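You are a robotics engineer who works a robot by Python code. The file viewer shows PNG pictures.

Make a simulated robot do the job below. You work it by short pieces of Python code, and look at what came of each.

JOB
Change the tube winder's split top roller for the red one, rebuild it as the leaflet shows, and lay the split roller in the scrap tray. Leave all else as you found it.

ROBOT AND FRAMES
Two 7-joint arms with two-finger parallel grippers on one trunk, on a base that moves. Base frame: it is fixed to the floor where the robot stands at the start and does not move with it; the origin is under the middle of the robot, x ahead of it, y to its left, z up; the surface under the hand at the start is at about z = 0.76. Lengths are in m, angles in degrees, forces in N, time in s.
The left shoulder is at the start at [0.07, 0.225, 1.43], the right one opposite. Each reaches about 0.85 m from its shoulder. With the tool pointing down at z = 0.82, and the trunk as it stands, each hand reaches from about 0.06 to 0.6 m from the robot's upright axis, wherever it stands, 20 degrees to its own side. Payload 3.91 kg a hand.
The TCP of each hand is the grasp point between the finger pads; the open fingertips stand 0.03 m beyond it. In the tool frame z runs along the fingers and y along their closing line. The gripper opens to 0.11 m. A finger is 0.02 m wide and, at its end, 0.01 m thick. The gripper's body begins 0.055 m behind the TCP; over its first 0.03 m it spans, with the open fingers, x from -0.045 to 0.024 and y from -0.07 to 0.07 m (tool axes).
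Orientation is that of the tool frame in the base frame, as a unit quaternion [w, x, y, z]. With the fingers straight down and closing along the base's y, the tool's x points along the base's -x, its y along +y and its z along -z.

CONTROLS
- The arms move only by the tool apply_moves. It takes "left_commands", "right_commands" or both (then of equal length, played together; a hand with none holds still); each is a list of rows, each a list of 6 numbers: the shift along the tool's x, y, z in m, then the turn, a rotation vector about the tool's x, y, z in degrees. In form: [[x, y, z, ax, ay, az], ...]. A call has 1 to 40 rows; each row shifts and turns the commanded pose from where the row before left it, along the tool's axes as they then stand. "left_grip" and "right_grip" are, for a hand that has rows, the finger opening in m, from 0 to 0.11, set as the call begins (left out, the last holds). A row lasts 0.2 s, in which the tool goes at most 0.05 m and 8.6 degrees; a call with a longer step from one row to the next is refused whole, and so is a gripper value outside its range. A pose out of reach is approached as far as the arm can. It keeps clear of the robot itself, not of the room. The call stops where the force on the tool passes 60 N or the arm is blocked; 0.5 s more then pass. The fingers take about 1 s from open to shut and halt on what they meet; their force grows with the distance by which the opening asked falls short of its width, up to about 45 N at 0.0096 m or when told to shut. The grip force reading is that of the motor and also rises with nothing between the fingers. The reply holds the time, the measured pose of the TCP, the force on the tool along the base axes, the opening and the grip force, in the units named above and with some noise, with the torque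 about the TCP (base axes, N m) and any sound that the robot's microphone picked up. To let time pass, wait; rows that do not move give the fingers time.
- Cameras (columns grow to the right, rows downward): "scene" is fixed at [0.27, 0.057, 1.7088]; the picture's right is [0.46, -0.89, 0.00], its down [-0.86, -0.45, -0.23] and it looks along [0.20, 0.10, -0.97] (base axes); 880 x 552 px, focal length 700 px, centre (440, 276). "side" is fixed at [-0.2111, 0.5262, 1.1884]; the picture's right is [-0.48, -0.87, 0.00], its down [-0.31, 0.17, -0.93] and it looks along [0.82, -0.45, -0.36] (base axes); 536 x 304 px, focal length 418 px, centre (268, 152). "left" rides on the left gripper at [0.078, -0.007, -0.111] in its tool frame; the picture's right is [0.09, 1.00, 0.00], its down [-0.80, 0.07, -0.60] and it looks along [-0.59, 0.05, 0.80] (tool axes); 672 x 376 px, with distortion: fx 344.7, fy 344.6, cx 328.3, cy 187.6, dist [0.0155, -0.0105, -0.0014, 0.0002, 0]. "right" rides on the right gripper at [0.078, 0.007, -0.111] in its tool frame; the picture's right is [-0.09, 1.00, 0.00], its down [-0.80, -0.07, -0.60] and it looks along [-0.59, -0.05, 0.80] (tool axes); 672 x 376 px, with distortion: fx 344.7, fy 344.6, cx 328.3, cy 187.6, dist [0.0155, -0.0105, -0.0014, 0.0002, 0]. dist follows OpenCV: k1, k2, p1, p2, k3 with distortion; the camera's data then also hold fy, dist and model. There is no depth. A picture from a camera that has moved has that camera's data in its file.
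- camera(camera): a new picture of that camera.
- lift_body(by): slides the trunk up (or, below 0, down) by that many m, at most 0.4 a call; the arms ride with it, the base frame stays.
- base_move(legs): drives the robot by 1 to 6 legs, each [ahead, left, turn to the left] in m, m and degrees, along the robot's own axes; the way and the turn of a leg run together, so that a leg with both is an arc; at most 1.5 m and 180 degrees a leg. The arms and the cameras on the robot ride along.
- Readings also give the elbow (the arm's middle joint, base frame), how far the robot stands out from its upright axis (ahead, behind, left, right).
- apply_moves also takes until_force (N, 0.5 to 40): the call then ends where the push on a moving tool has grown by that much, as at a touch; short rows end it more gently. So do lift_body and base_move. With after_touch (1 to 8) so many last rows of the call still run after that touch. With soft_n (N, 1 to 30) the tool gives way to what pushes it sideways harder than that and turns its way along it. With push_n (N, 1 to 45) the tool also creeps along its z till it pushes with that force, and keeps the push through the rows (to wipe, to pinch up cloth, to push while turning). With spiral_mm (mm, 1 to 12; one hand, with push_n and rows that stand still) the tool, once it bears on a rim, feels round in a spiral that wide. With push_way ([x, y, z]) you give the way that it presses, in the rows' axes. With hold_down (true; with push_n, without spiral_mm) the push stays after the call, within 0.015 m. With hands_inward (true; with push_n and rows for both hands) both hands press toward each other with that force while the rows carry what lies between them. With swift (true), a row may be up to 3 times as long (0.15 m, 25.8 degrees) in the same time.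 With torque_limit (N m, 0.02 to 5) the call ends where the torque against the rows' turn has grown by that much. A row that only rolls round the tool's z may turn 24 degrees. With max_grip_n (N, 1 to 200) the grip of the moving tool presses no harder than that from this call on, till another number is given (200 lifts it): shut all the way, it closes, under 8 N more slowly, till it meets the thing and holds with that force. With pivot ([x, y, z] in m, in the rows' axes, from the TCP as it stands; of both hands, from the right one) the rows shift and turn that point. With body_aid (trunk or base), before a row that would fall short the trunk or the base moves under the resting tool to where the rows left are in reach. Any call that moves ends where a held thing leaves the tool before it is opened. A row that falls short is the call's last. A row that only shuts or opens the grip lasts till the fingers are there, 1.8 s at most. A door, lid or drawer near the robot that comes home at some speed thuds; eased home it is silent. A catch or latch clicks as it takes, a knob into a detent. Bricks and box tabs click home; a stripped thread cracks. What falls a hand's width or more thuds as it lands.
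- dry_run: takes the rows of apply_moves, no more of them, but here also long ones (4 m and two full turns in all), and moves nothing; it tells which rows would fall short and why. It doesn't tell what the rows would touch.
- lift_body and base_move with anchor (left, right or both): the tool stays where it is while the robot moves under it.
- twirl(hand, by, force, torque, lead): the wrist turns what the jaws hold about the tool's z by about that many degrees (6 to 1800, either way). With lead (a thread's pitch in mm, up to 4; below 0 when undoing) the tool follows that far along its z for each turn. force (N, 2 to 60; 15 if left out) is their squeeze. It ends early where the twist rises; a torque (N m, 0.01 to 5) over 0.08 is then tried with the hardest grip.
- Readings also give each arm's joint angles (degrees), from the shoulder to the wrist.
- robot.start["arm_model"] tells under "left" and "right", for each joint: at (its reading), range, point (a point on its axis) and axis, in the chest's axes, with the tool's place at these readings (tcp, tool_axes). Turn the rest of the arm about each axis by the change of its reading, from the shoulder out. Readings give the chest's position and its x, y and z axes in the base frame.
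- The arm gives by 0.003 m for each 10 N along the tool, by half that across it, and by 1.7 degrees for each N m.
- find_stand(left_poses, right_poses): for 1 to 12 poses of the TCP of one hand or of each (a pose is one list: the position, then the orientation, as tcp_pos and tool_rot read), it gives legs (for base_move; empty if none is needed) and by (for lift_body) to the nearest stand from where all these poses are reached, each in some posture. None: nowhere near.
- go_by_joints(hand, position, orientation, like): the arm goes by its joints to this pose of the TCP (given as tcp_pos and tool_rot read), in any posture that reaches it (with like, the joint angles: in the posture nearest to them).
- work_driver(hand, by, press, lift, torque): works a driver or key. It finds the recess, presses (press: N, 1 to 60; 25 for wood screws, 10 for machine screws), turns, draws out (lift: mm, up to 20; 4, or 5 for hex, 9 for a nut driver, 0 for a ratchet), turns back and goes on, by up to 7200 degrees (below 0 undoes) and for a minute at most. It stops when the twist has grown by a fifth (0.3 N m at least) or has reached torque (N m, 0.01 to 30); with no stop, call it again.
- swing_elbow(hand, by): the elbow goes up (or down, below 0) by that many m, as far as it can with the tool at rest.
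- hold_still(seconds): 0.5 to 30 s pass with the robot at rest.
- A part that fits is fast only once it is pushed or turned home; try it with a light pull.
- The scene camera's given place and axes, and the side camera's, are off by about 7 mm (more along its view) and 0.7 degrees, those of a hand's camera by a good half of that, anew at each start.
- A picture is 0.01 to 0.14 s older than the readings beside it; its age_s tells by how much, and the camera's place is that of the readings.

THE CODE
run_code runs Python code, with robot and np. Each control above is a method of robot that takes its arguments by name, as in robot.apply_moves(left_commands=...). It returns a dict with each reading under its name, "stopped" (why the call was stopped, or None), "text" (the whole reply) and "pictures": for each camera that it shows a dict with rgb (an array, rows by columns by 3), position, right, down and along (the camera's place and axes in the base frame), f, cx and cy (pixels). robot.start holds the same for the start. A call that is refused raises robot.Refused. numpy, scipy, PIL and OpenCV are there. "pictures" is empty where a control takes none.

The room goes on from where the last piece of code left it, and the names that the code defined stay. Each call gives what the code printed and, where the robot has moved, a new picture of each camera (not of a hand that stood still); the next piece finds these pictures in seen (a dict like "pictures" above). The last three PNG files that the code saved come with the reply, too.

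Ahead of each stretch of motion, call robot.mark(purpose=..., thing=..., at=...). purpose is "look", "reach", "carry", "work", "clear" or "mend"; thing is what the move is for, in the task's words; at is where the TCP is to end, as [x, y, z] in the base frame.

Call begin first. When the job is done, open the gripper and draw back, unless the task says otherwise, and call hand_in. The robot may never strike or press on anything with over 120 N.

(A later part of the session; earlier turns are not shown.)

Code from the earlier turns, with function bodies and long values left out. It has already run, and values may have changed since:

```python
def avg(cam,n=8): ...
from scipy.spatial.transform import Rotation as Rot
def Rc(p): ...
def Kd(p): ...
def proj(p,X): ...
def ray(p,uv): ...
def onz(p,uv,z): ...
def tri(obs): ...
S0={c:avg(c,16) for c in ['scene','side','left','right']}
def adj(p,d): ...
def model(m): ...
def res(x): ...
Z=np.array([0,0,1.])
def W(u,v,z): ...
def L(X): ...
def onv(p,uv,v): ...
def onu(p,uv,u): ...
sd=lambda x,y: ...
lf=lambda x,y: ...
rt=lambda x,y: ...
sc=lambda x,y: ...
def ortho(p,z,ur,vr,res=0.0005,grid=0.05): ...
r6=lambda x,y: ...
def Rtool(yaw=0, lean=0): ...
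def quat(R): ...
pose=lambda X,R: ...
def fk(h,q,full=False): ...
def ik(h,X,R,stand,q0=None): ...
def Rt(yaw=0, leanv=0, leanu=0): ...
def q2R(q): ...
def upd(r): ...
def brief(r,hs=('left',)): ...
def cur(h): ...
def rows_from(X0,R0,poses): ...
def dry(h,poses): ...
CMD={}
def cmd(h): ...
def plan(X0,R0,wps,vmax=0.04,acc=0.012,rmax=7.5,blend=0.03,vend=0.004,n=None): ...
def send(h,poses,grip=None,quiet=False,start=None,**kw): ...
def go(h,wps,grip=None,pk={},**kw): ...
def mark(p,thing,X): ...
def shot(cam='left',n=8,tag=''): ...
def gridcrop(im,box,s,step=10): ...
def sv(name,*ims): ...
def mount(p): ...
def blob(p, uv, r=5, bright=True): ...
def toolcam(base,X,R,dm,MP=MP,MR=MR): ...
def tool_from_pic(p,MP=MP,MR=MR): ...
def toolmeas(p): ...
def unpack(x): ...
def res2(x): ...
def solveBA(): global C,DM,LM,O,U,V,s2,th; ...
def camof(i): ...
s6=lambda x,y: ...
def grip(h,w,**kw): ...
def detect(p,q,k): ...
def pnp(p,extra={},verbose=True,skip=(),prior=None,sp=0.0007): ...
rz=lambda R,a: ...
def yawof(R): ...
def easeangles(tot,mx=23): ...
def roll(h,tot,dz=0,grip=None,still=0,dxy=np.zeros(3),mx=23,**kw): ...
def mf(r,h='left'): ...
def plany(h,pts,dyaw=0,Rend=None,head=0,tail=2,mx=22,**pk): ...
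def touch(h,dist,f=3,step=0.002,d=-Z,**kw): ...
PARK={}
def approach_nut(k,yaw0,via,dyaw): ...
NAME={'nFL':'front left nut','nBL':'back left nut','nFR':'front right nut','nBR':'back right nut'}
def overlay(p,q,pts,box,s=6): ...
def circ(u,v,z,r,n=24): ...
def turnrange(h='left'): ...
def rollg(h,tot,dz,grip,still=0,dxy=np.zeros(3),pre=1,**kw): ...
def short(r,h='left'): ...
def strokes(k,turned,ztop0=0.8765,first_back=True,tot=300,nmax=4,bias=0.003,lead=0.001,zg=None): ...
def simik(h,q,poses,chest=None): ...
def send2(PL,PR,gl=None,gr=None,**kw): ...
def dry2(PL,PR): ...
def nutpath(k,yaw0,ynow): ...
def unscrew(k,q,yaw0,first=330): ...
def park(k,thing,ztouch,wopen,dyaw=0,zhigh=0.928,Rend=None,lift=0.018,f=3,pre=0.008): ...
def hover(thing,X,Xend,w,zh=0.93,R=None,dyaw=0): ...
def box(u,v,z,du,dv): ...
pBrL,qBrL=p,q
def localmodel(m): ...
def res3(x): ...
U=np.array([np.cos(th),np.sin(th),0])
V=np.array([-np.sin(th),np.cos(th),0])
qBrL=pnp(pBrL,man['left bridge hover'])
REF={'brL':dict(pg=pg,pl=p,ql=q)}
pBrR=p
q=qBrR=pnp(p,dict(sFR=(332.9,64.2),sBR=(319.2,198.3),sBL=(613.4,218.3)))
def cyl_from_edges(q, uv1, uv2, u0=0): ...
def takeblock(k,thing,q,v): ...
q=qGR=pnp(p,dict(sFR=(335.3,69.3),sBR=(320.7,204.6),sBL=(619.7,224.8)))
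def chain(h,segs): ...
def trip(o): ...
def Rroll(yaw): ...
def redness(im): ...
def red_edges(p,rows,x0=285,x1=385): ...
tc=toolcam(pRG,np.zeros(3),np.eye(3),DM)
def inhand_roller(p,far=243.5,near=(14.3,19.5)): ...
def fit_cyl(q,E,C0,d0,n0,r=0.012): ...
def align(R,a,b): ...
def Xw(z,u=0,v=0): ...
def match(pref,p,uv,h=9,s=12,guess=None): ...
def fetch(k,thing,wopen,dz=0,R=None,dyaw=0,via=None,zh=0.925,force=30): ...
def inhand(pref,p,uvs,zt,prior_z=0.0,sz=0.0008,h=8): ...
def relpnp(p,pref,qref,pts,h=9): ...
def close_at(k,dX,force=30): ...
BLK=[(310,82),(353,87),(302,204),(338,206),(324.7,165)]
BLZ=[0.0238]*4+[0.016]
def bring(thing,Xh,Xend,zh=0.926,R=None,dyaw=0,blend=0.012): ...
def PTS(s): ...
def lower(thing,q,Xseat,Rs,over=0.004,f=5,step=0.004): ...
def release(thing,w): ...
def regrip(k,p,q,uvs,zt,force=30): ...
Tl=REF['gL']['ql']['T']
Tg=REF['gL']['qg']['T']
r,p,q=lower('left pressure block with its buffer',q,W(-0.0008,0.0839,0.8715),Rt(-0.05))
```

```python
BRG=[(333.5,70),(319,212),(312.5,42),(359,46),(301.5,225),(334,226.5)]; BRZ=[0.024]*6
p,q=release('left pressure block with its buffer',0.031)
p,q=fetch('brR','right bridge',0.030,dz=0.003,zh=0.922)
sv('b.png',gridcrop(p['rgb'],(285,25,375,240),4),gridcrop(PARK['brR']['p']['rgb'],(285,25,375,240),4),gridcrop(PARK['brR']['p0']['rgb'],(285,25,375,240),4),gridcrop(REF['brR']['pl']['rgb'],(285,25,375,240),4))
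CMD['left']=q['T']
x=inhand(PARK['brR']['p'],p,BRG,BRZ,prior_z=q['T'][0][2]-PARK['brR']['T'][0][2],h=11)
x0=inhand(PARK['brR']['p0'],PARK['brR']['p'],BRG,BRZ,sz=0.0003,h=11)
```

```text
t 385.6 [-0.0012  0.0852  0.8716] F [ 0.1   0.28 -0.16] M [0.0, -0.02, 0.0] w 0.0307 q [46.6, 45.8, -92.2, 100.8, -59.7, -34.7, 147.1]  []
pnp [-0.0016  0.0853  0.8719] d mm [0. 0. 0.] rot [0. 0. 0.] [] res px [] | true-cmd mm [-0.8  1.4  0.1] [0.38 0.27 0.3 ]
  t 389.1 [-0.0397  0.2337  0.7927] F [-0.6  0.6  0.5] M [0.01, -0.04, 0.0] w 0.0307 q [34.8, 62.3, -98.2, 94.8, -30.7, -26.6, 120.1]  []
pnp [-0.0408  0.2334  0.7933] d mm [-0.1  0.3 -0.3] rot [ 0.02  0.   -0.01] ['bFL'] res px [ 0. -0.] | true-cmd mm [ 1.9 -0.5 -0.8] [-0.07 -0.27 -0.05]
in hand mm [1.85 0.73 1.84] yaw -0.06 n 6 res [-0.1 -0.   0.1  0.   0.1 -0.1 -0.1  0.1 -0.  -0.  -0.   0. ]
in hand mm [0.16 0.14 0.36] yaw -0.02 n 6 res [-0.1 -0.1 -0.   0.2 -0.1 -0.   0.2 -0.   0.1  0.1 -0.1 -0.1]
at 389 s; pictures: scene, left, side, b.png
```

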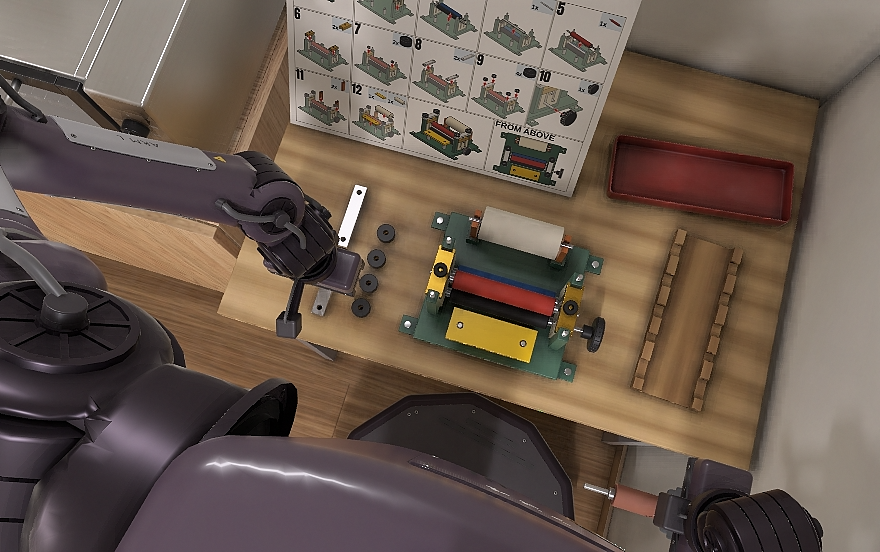

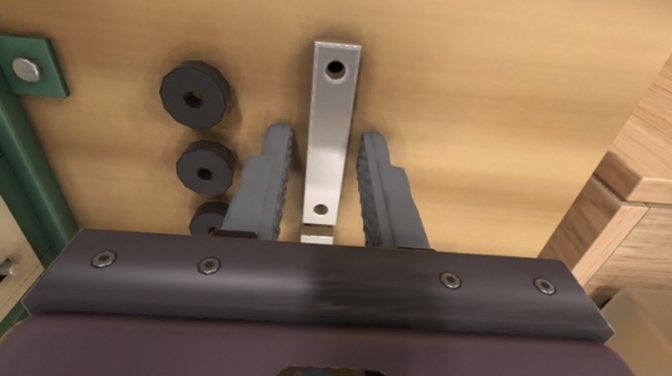

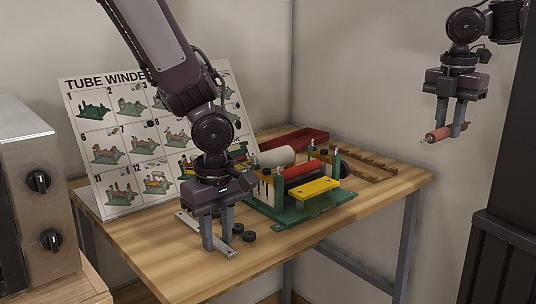

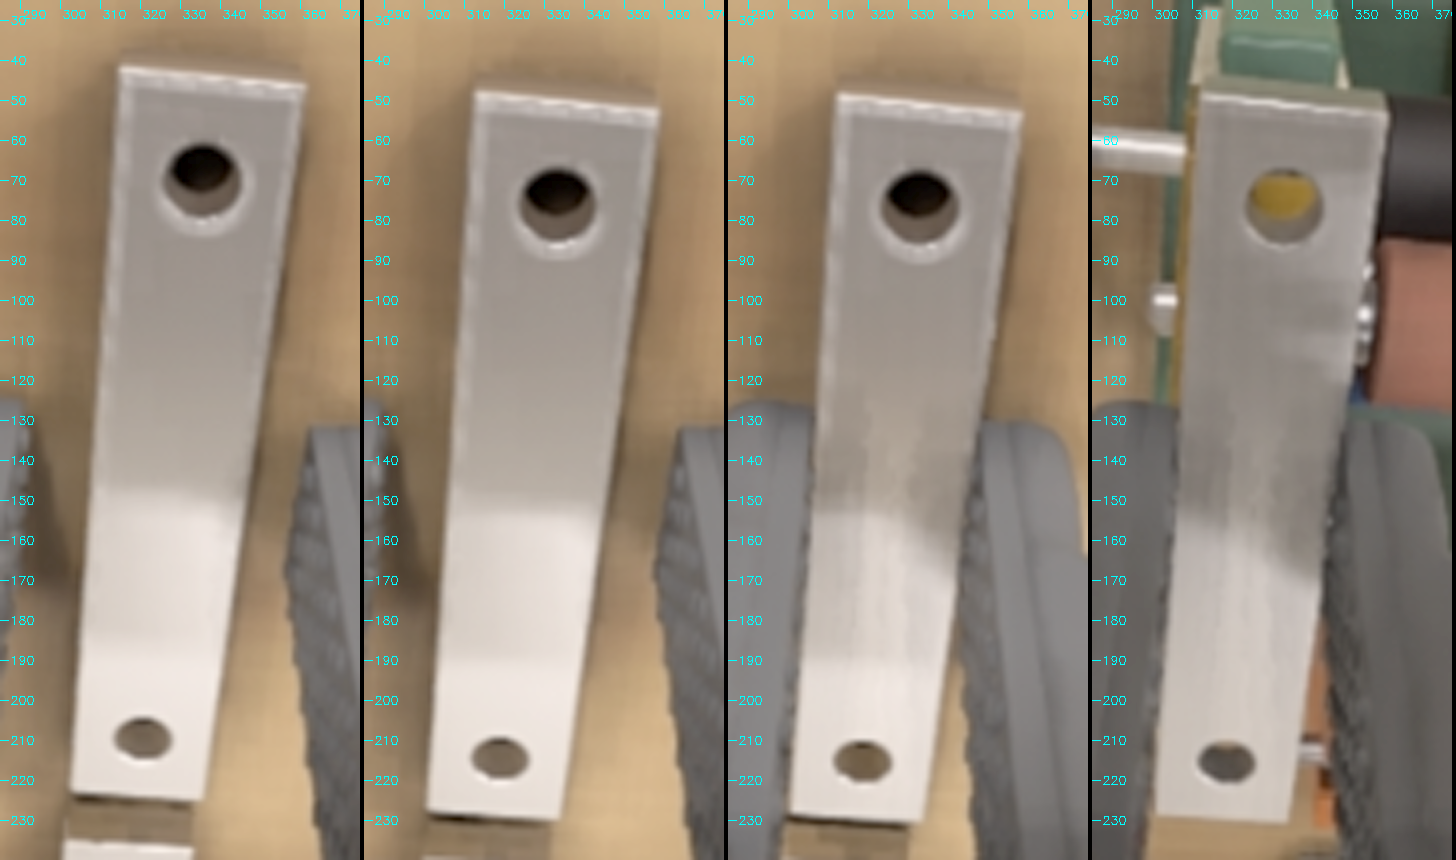

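```python
d=x[:3]+x0[:3]; d[2]-=0.0004
pg=close_at('brR',q['T'][1]@d)
BRGR=[(333,76),(319,215),(312.5,49),(358.5,53),(301,228),(334,230)]
xh=inhand(PARK['brR']['p0'],pg,BRGR,BRZ,sz=0.0006,h=11)
Tl=REF['brR']['ql']['T']
p=pS=bring('right bridge',W(0,-0.084,0.908),W(0,-0.084,0.887),zh=0.922,blend=0.012)
q=relpnp(p,pBrR,qBrR,PTS(-1)[1:]+[W(-0.0435,-0.084,0.83)]); q1=pnp(p)
sv('a.png',gridcrop(p['rgb'],(295,25,370,240),6),gridcrop(REF['brR']['pg']['rgb'],(295,25,370,240),6))
```

```text
t 391.0 [-0.0434  0.2344  0.7908] F [-0.08  0.44  1.02] M [0.0, 0.02, -0.03] w 0.0169 q [34.6, 62.3, -98.2, 94.7, -30.6, -26.5, 120.1]  []
in hand mm [0.41 0.   1.31] yaw -0.06 n 6 res [-0.1 -0.   0.1  0.1 -0.  -0.1  0.1  0.1 -0.1  0.1  0.1 -0.1]
  t 395.0 [-0.0018 -0.085   0.9083] F [ 0.  -0.9 -1.1] M [-0.01, 0.01, 0.02] w 0.0169 q [51.7, 16.4, -89.2, 86.5, -75.7, -35.8, 166.2]  []
rel [-0.0018 -0.085   0.908 ] d [-0.   0.4 -0.6] corr [0.0, 0.97, 0.97, 0.0, 0.99, 0.99, 0.99, 0.58, 0.99, 0.14, 0.98, 0.0] res [ 0.  -0.   0.2 -0.1 -0.2 -0.2  0.1 -0.2 -0.1 -0.1 -0.7  0.8  0.3  0.3]
pnp [-0.0018 -0.0855  0.9086] d mm [-0.  -0.1 -0. ] rot [-0. -0.  0.] ['yL'] res px [-0. -0.] | true-cmd mm [-1.8 -1.5  0.6] [-0.08 -0.1   0.07]
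at 395 s; pictures: scene, left, side, a.png
```

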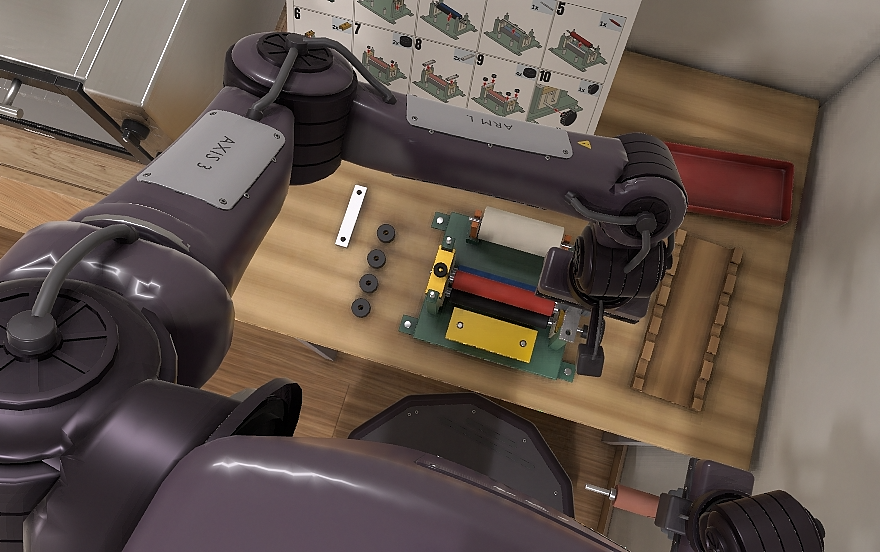

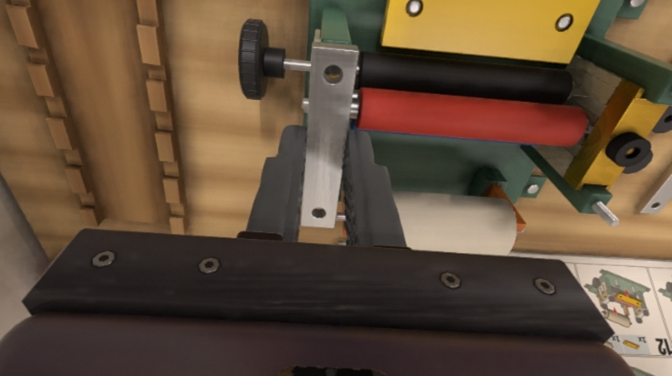

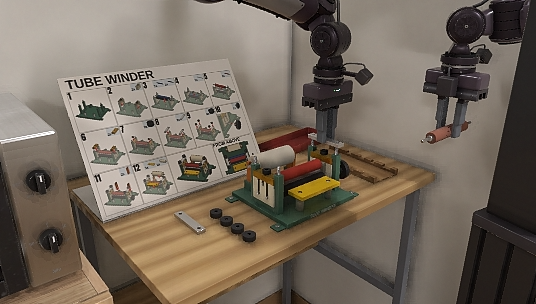

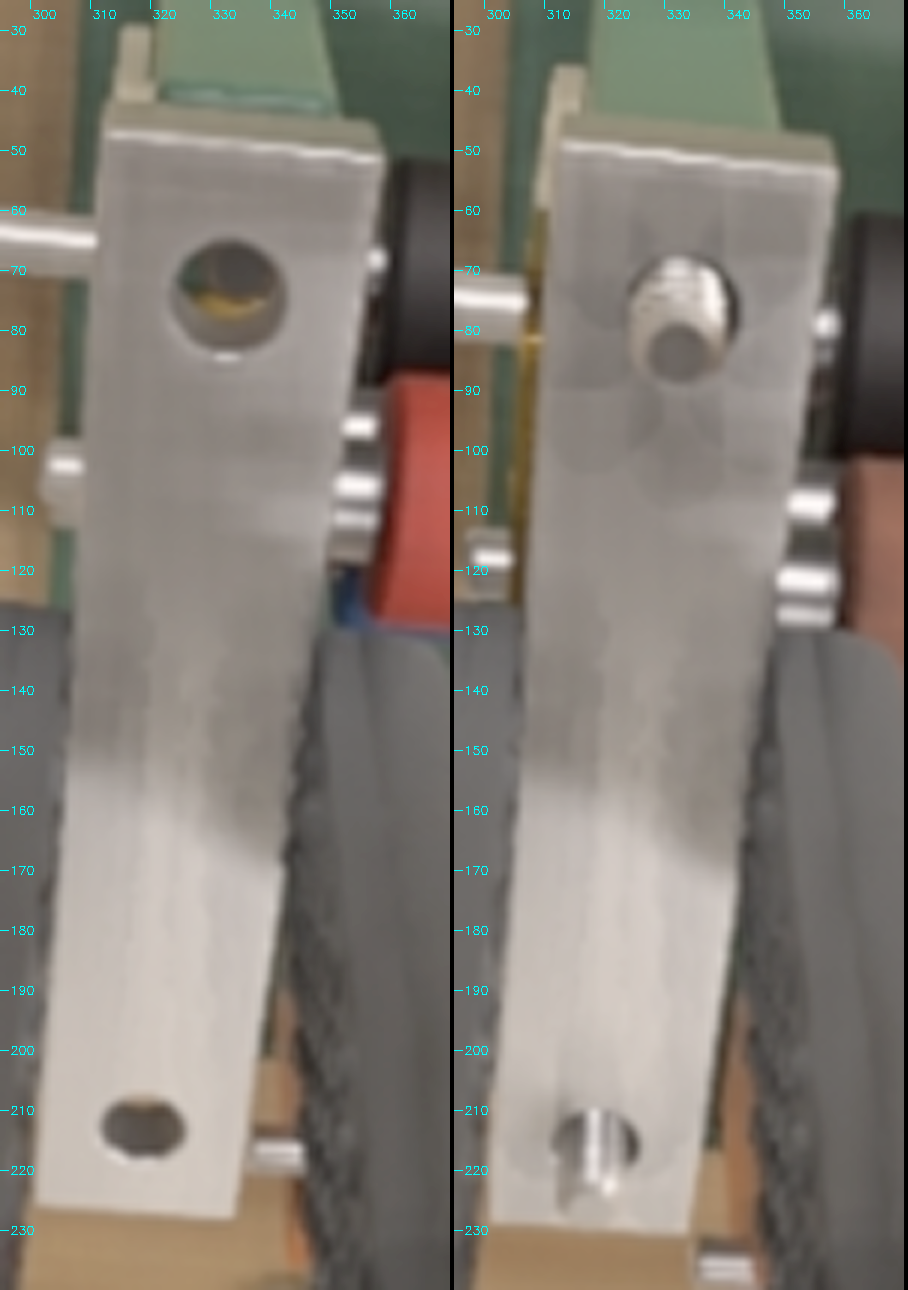

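```python
from scipy.optimize import brentq
def bridge_target(uvF,uvB,v,ztop=0.863,du=0):
    zt=brentq(lambda z:np.linalg.norm(np.diff(onz(tc,[uvF,uvB],z),axis=0))-0.0722,0.015,0.035)
    H=onz(tc,[uvF,uvB],zt); c=H.mean(0); d=H[1]-H[0]; d/=np.linalg.norm(d)
    R=align(Rt(0),d,U); X=W(du,v,ztop)-R@c
    print('depth',round(zt,4),'centre',c,'yaw',yawof(R).round(2),'target',L(X)); return X,R
bridge_target((333.1,76.8),(318.7,215.6),-0.0837); print('ref',L(pnp(REF['brR']['pg'],dict(sFR=(332.4,83.7)))['T'][0]))
Xs,Rs=bridge_target((333.2,74.8),(318.8,213),-0.084)
```

```text
depth 0.0239 centre [-0.0011  0.0001  0.0239] yaw 0.11 target [-0.0011 -0.0838  0.8869]
pnp [-0.0006 -0.0836  0.8866] d mm [-0.3 -0.4 -0.3] rot [ 0.07 -0.08 -0.05] ['yL', 'yR', 'sFR'] res px [ 0.1  0.  -0.1  0.5 -0.1 -0.5] | true-cmd mm [ -0.6   0.4 -21.4] [ 0.09 -0.04  0.05]
ref [-0.0006 -0.0836  0.8866]
depth 0.0258 centre [-0.001   0.0001  0.0258] yaw 0.15 target [-0.001  -0.0841  0.8888]
at 395 s; pictures: none, as the robot has not moved
```

```python
r,p,q=lower('right bridge',q,W(-0.0006,-0.084,0.8882),Rt(0.1),over=0.005,f=5,step=0.003)
sv('a.png',gridcrop(p['rgb'],(295,25,370,240),5),gridcrop(REF['brR']['pg']['rgb'],(295,25,370,240),5))
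```

```text
t 397.4 [ 0.0009 -0.0845  0.8894] F [ 0.3  0.4 -0.8] M [0.0, 0.01, 0.03] w 0.0169 q [50.3, 16.0, -90.1, 83.4, -72.0, -36.2, 162.4] stopped in row 9 (left hand): the force on the tool changed by as much as was asked; the commanded pose now lies on the row's line, as far along as the tool got []
pnp [ 0.0003 -0.0845  0.8891] d mm [-0.4 -0.7 -0.7] rot [-0.11  0.02  0.01] ['bBL', 'yL'] res px [-0.1 -0.1 -0.  -0. ] | true-cmd mm [ 0.9 -0.5 -0.3] [-0.17 -0.11  0.03]
z above seat mm 0.9
at 397 s; pictures: scene, left, side, a.png
```

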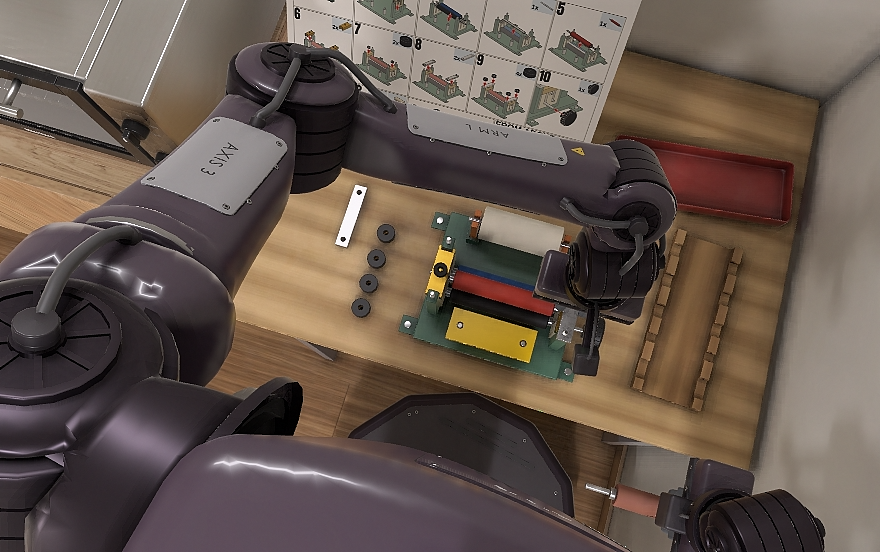

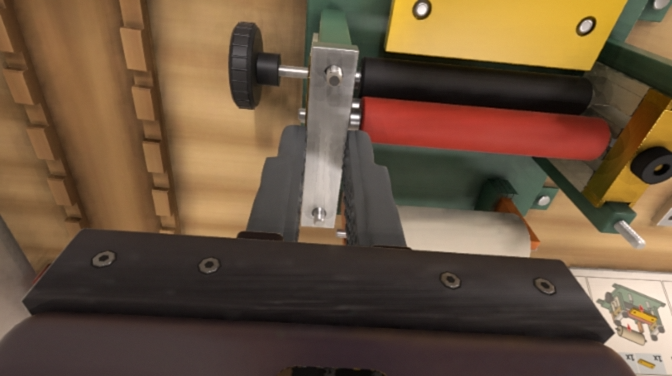

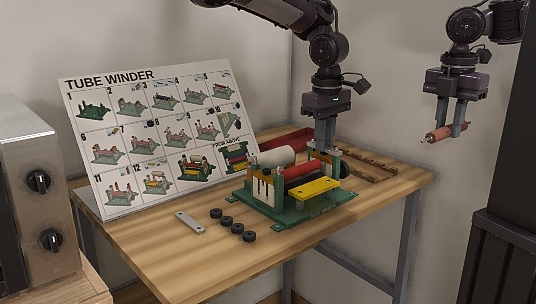

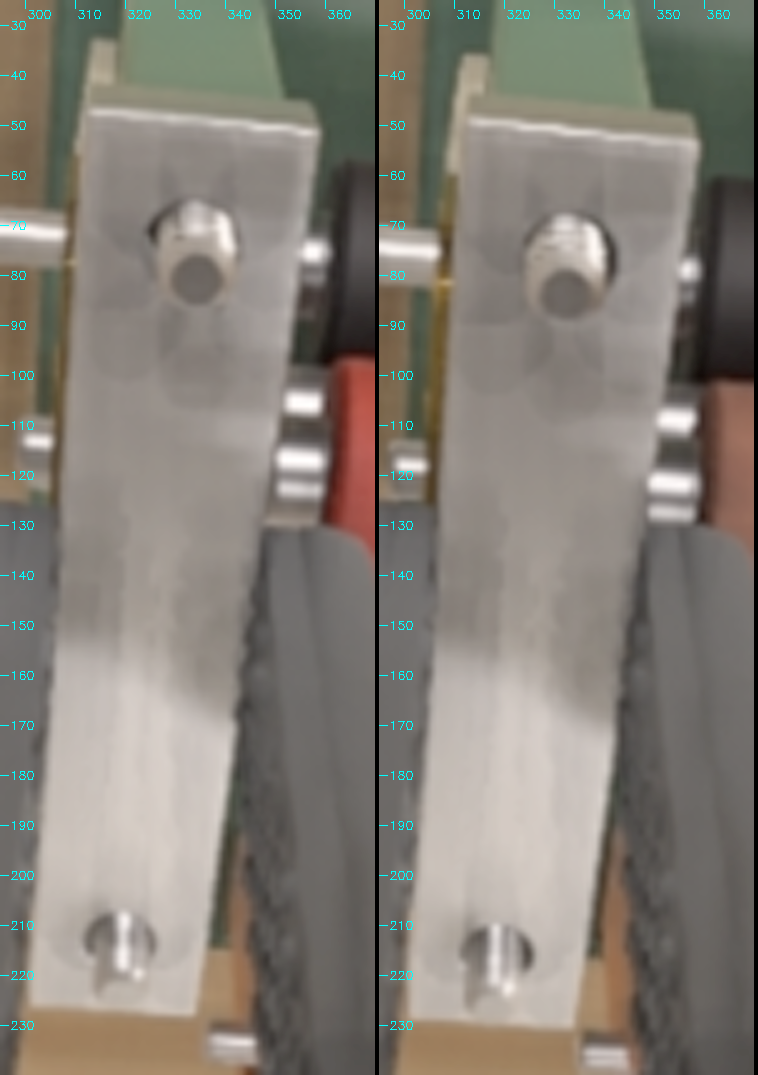

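```python
p,q=release('right bridge',0.031)
pBrRset=p
p,q=fetch('brL','left bridge',0.030,dz=0.003,zh=0.922)
CMD['left']=q['T']
x=inhand(PARK['brL']['p'],p,BRG,BRZ,prior_z=q['T'][0][2]-PARK['brL']['T'][0][2],h=11)
x0=inhand(PARK['brL']['p0'],PARK['brL']['p'],BRG,BRZ,sz=0.0003,h=11)
d=x[:3]+x0[:3]; d[2]-=0.0002; assert np.abs(d).max()<0.006
pg=close_at('brL',q['T'][1]@d)
xh=inhand(PARK['brL']['p0'],pg,BRG,BRZ,sz=0.0006,h=11)
p=pS=bring('left bridge',W(0.001,0.084,0.908),W(0,0.084,0.887),zh=0.922,blend=0.012)
q=relpnp(p,pBrL,qBrL,PTS(1)[1:]); q1=pnp(p)
sv('a.png',gridcrop(p['rgb'],(295,25,370,240),6),gridcrop(REF['brL']['pg']['rgb'],(295,25,370,240),6))
```

```text
t 398.7 [-0.0005 -0.0845  0.8886] F [0.09 0.02 0.05] M [-0.02, 0.01, -0.01] w 0.0309 q [50.3, 16.0, -90.1, 83.4, -72.0, -36.2, 162.4]  []
pnp [-0.0002 -0.0842  0.889 ] d mm [ 0.  -0.6 -0.4] rot [-0.05 -0.02  0.01] ['yL'] res px [-0.1 -0. ] | true-cmd mm [ 0.4 -0.2 -0.4] [-0.09 -0.14  0.02]
  t 403.4 [0.0619 0.2344 0.7939] F [-0.7  0.1  0.8] M [0.01, -0.05, 0.03] w 0.0309 q [41.2, 54.4, -92.2, 79.0, -42.1, -18.1, 118.1]  []
pnp [0.0612 0.2347 0.794 ] d mm [-0.3 -0.  -0.2] rot [ 0.01  0.01 -0.02] ['bBL'] res px [-0. -0.] | true-cmd mm [0.8 0.5 0.2] [ 0.23  0.22 -0.03]
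in hand mm [ 0.39 -1.11  3.4 ] yaw -0.12 n 6 res [ 0.   0.   0.   0.  -0.3  0.   0.3 -0.  -0.1 -0.1  0.  -0. ]
in hand mm [ 0.13 -0.17  0.03] yaw 0.0 n 6 res [ 0.   0.  -0.  -0.   0.  -0.  -0.1 -0.  -0.1  0.   0.1  0. ]
  t 405.3 [0.0601 0.2337 0.7911] F [-0.1  -0.1   0.08] M [0.02, -0.02, 0.02] w 0.017 q [41.0, 53.8, -92.1, 78.2, -42.0, -17.8, 117.9]  []
in hand mm [ 0.2  -0.05  0.25] yaw 0.19 n 6 res [-0.1  0.1 -0.   0.1 -0.3 -0.1  0.5 -0.   0.3 -0.1 -0.2  0. ]
  t 408.4 [0.0012 0.0846 0.9089] F [0.6 0.6 0.5] M [0.0, -0.02, 0.0] w 0.017 q [47.9, 48.5, -88.1, 106.9, -66.5, -34.0, 151.4]  []
rel [0.0006 0.0843 0.9093] d [-0.3 -0.7 -0. ] corr [0.0, 0.94, 0.0, 0.0, 0.98, 0.99, 0.51, 0.96, 0.27, 0.99, 0.0] res [-0.1 -0.   0.1 -0.2  0.   0.3 -0.1  0.2 -0.1 -0.3]
pnp [0.0009 0.085  0.9093] d mm [0. 0. 0.] rot [0. 0. 0.] [] res px [] | true-cmd mm [-0.1  1.   1.3] [-0.24  0.34 -0.02]
at 408 s; pictures: scene, left, side, a.png
```

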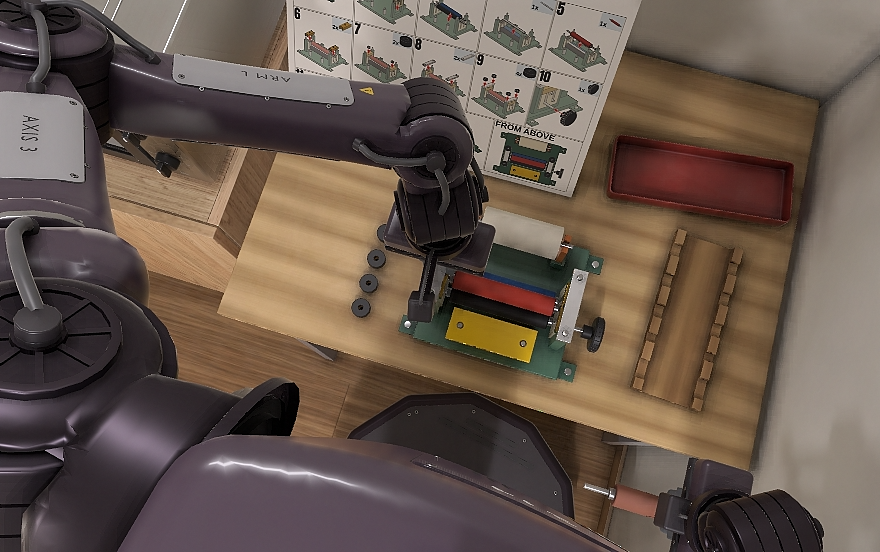

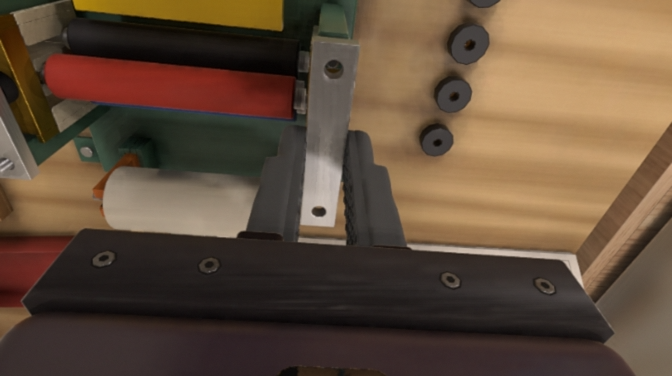

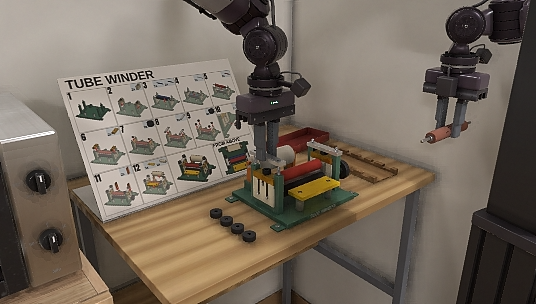

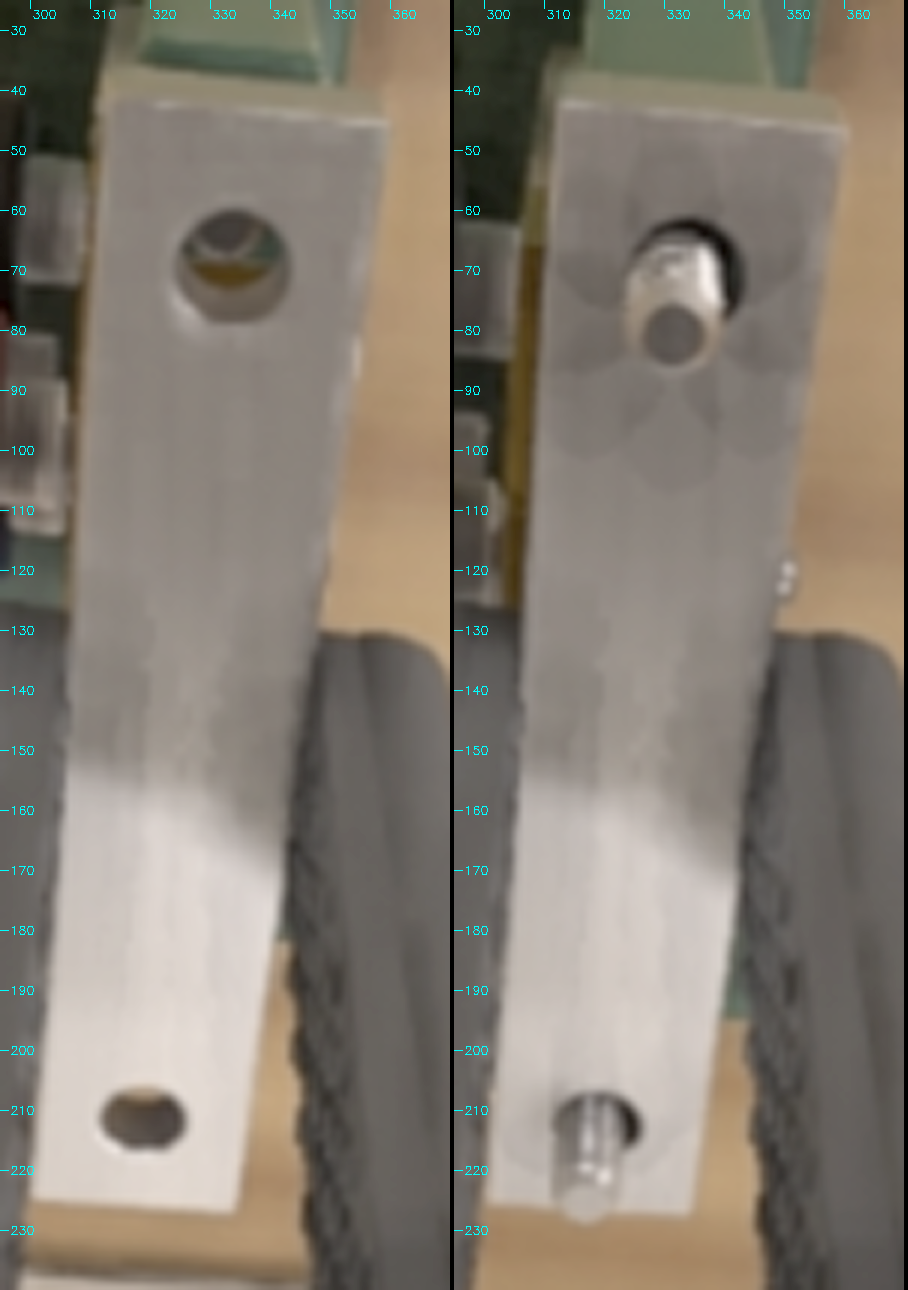

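```python
q=pnp(pS,dict(sFL=(332.4,61.9),cBL=None) if False else dict(sFL=(332.4,61.9)),prior=q['T'],sp=0.0004)
Xs,Rs=bridge_target((333.9,69.4),(318.9,211.4),0.084)
r,p,q=lower('left bridge',q,W(L(Xs)[0]+0.0002,L(Xs)[1],0.8874),Rs,over=0.005,f=5,step=0.003)
sv('a.png',gridcrop(p['rgb'],(295,25,370,240),5),gridcrop(REF['brL']['pg']['rgb'],(295,25,370,240),5))
```

```text
pnp [0.0007 0.0843 0.9093] d mm [ 0.1 -0.   0. ] rot [ 0. -0.  0.] ['sFL'] res px [-0.  0.] | true-cmd mm [-0.3  0.3  1.3] [-0.3   0.27 -0.  ]
depth 0.0238 centre [0.0018 0.     0.0238] yaw 0.22 target [0.0018 0.084  0.8868]
  t 410.9 [0.004  0.085  0.8874] F [-0.6 -0.4 -0.5] M [-0.04, 0.02, -0.01] w 0.017 q [46.1, 47.1, -88.9, 103.2, -62.8, -34.9, 147.9] stopped in row 10 (left hand): the force on the tool changed by as much as was asked; the commanded pose now lies on the row's line, as far along as the tool got []
pnp [0.0024 0.0847 0.8879] d mm [-0.9 -0.5 -0.2] rot [-0.02  0.06 -0.11] ['bBR'] res px [-0.1 -0.2] | true-cmd mm [0.4 0.7 0.5] [-0.1   0.02 -0.28]
z above seat mm 0.5
at 411 s; pictures: scene, left, side, a.png
```

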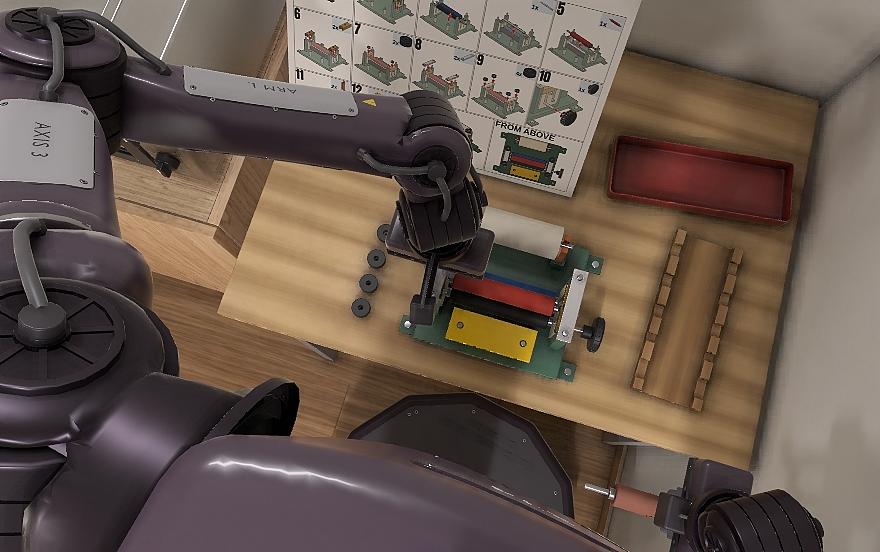

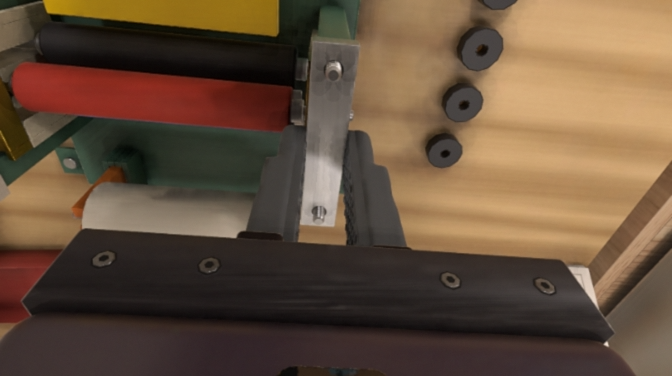

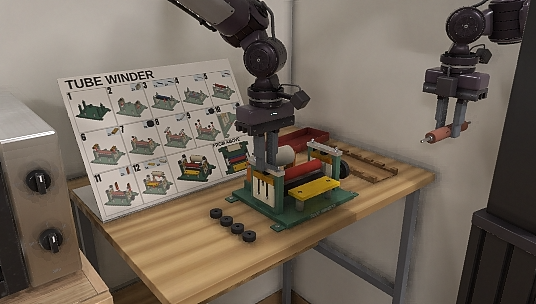

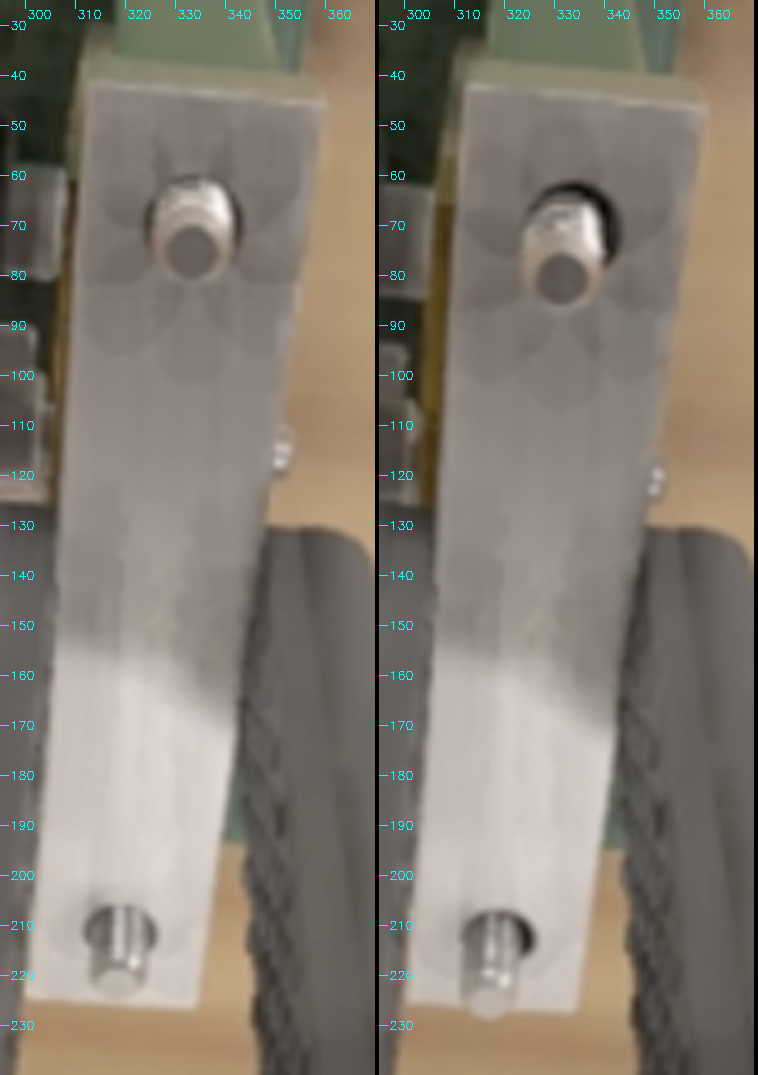

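```python
pLow=p
p,q=release('left bridge',0.031)
pBrLset=p
sv('a.png',gridcrop(p['rgb'],(315,50,355,95),12),gridcrop(pLow['rgb'],(315,50,355,95),12),gridcrop(REF['brL']['pg']['rgb'],(315,50,355,95),12))
sv('b.png',gridcrop(p['rgb'],(298,195,338,235),12),gridcrop(pLow['rgb'],(298,195,338,235),12),gridcrop(REF['brL']['pg']['rgb'],(298,195,338,235),12))
pd=shot('side',24); sv('c.png',gridcrop(pd['rgb'],(243,150,293,190),16),gridcrop(S0['side']['rgb'],(243,150,293,190),16))
```

```text
t 411.7 [0.0022 0.0841 0.8872] F [0.02 0.03 0.37] M [-0.01, 0.0, -0.01] w 0.0311 q [46.0, 47.1, -89.0, 103.3, -62.6, -35.5, 148.1]  []
pnp [0.0021 0.0839 0.8873] d mm [-0.1 -0.5 -0.3] rot [-0.01  0.02 -0.03] ['bBL', 'bBR'] res px [-0.2 -0.   0.  -0. ] | true-cmd mm [ 0.1 -0.1 -0.1] [ 0.11 -0.27 -0.24]
at 412 s; pictures: scene, left, side, a.png, b.png, c.png
```

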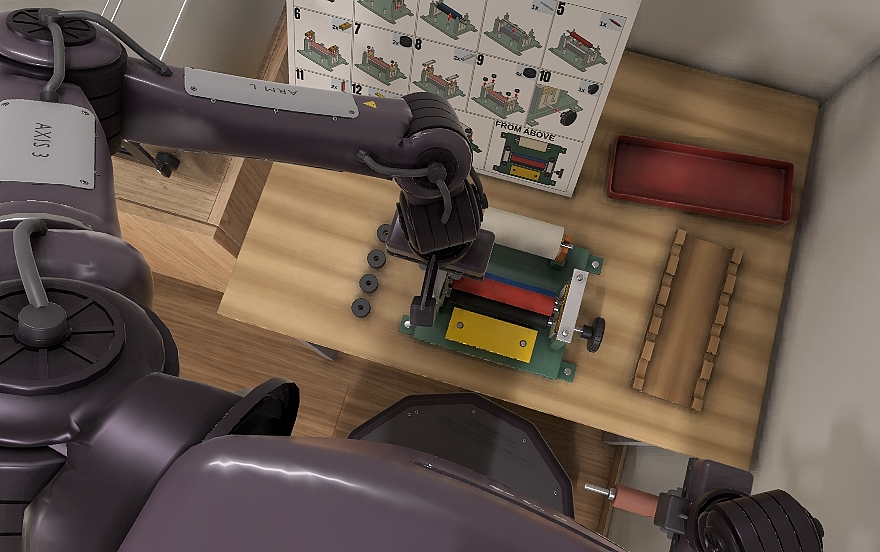

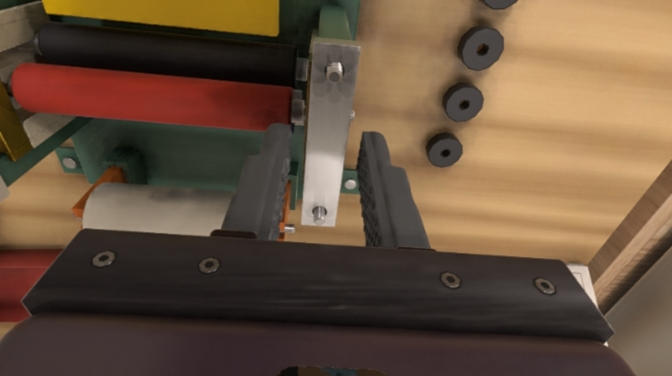

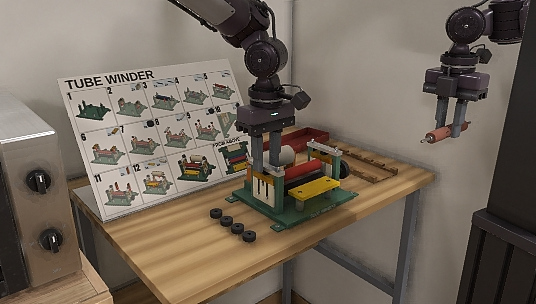

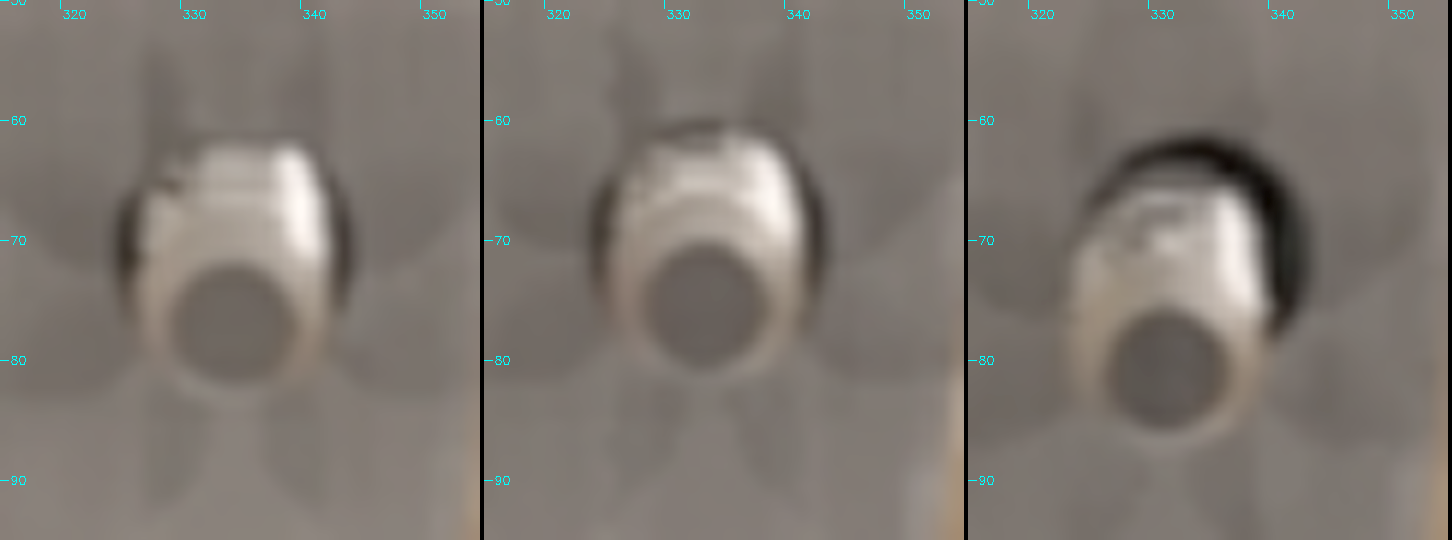

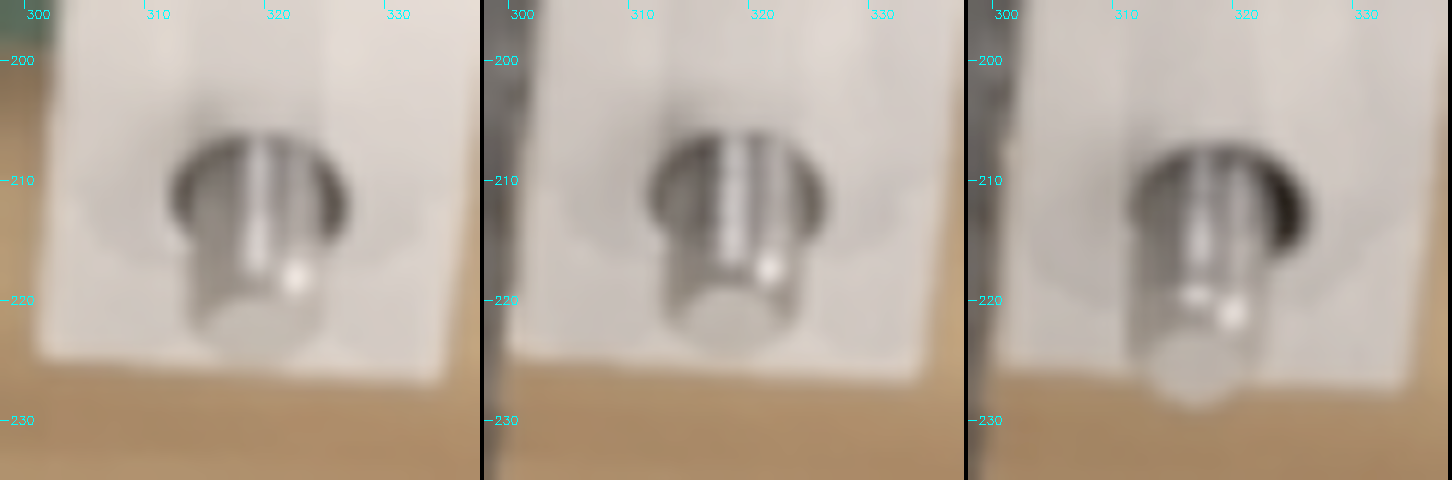

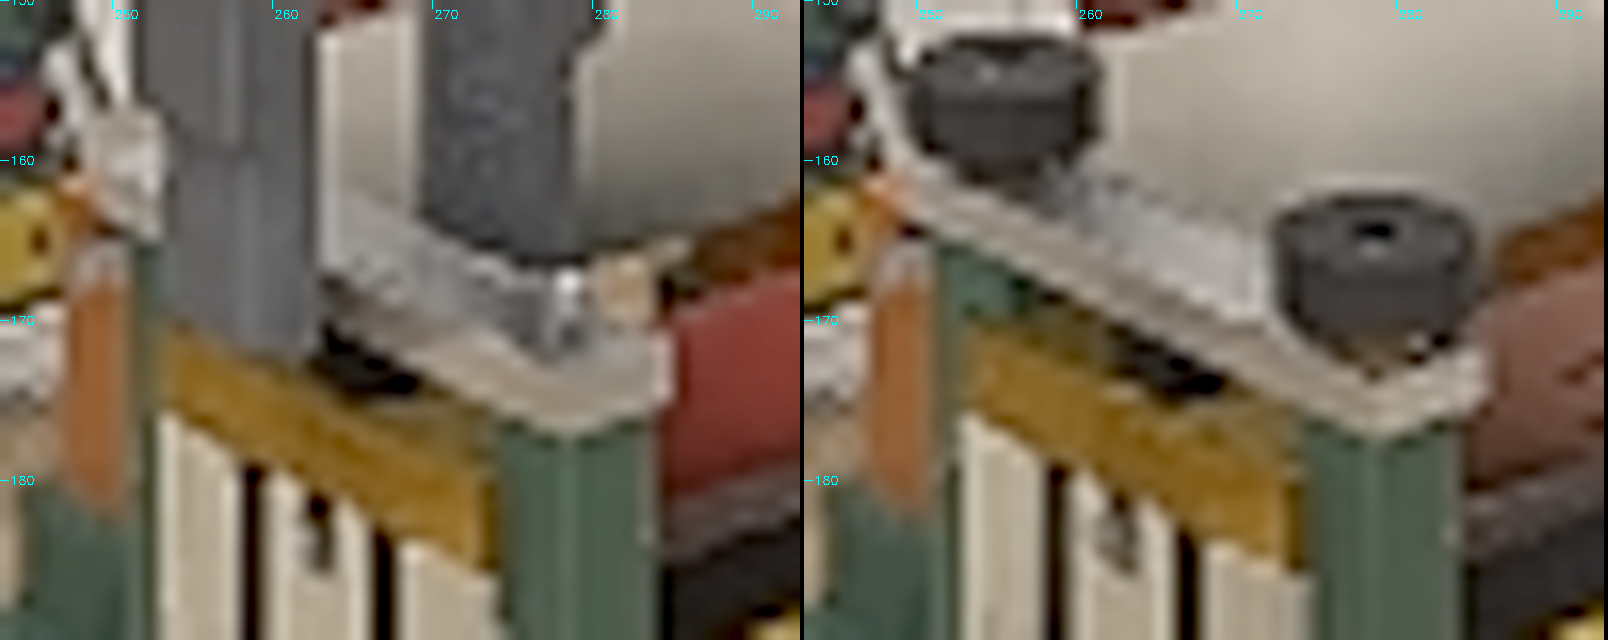

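```python
def nutcentre(p,zt):
    """nut centre in tool axes from its dark outline on the table (top face at tool depth zt)"""
    g=p['rgb'].astype(float); f=g[...,0]-g[...,2]
    col=f[100:205,320:331].mean(1); bg=np.r_[col[:8],col[-8:]].min(); fg=np.median(col[40:50]); h=(bg+fg)/2
    i=np.where(col<h)[0]; a,b=i[0],i[-1]
    y0=100+a+0.5-(h-col[a])/(col[a-1]-col[a]); y1=100+b+0.5+(h-col[b])/(col[b+1]-col[b])
    near=onz(tc,[(325.5,y0)],zt+0.0098)[0]; far=onz(tc,[(325.5,y1)],zt)[0]
    print('edges',round(y0,1),round(y1,1),'x near',near[0].round(4),'far',far[0].round(4),'span',(near[0]-far[0]).round(4))
    return (near[0]+far[0])/2
for a,b in[((481,49),(456,96)),]: pass
for k in('nFL','nBL','nBR','nFR'):
    zt=PARK[k]['T'][0][2]-0.775 if k!='nFL' else 0.7907-0.775
    print(k,round(zt,4),round(nutcentre(PARK[k]['p'],zt),4))
X,e=tri([(qBrL,np.array(blob(pBrL,(439.5,143),5,False))),(qGR,np.array([638.3,163.2])),(pnp(PARK['gR']['p'],verbose=False),np.array([124,210.]))]); print('nut top on table',L(X),e)
p,q=fetch('nFR',NAME['nFR'],0.038,dz=0.003,zh=0.922)
sv('a.png',gridcrop(p['rgb'],(280,105,370,195),7),gridcrop(PARK['nFR']['p']['rgb'],(280,105,370,195),7))
```

```text
edges 123.9 184.5 x near 0.0139 far -0.0113 span 0.0251
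nFL 0.0157 0.0013
edges 121.8 181.3 x near 0.0137 far -0.0113 span 0.0249
nBL 0.0182 0.0012
edges 121.3 181.8 x near 0.0138 far -0.0118 span 0.0255
nBR 0.0185 0.001
edges 99.8 204.0 x near 0.0243 far -0.0235 span 0.0478
nFR 0.0168 0.0004
nut top on table [0.0376 0.1738 0.7709] [array([ -3.8, -12.6]), array([  0.1, -13. ]), array([ 7., 36.])]
  t 414.7 [-0.0251  0.1781  0.795 ] F [-1.3  0.2  0.3] M [0.02, -0.01, 0.02] w 0.0379 q [35.0, 55.0, -93.8, 93.2, -37.7, -30.7, 125.0]  []
pnp [-0.0253  0.1794  0.7953] d mm [ 0.6  0.6 -0.1] rot [ 0.01 -0.01  0.01] ['bFL'] res px [0.1 0.1] | true-cmd mm [1.  0.3 0.5] [-0.   -0.06 -0.02]
at 415 s; pictures: scene, left, side, a.png
```

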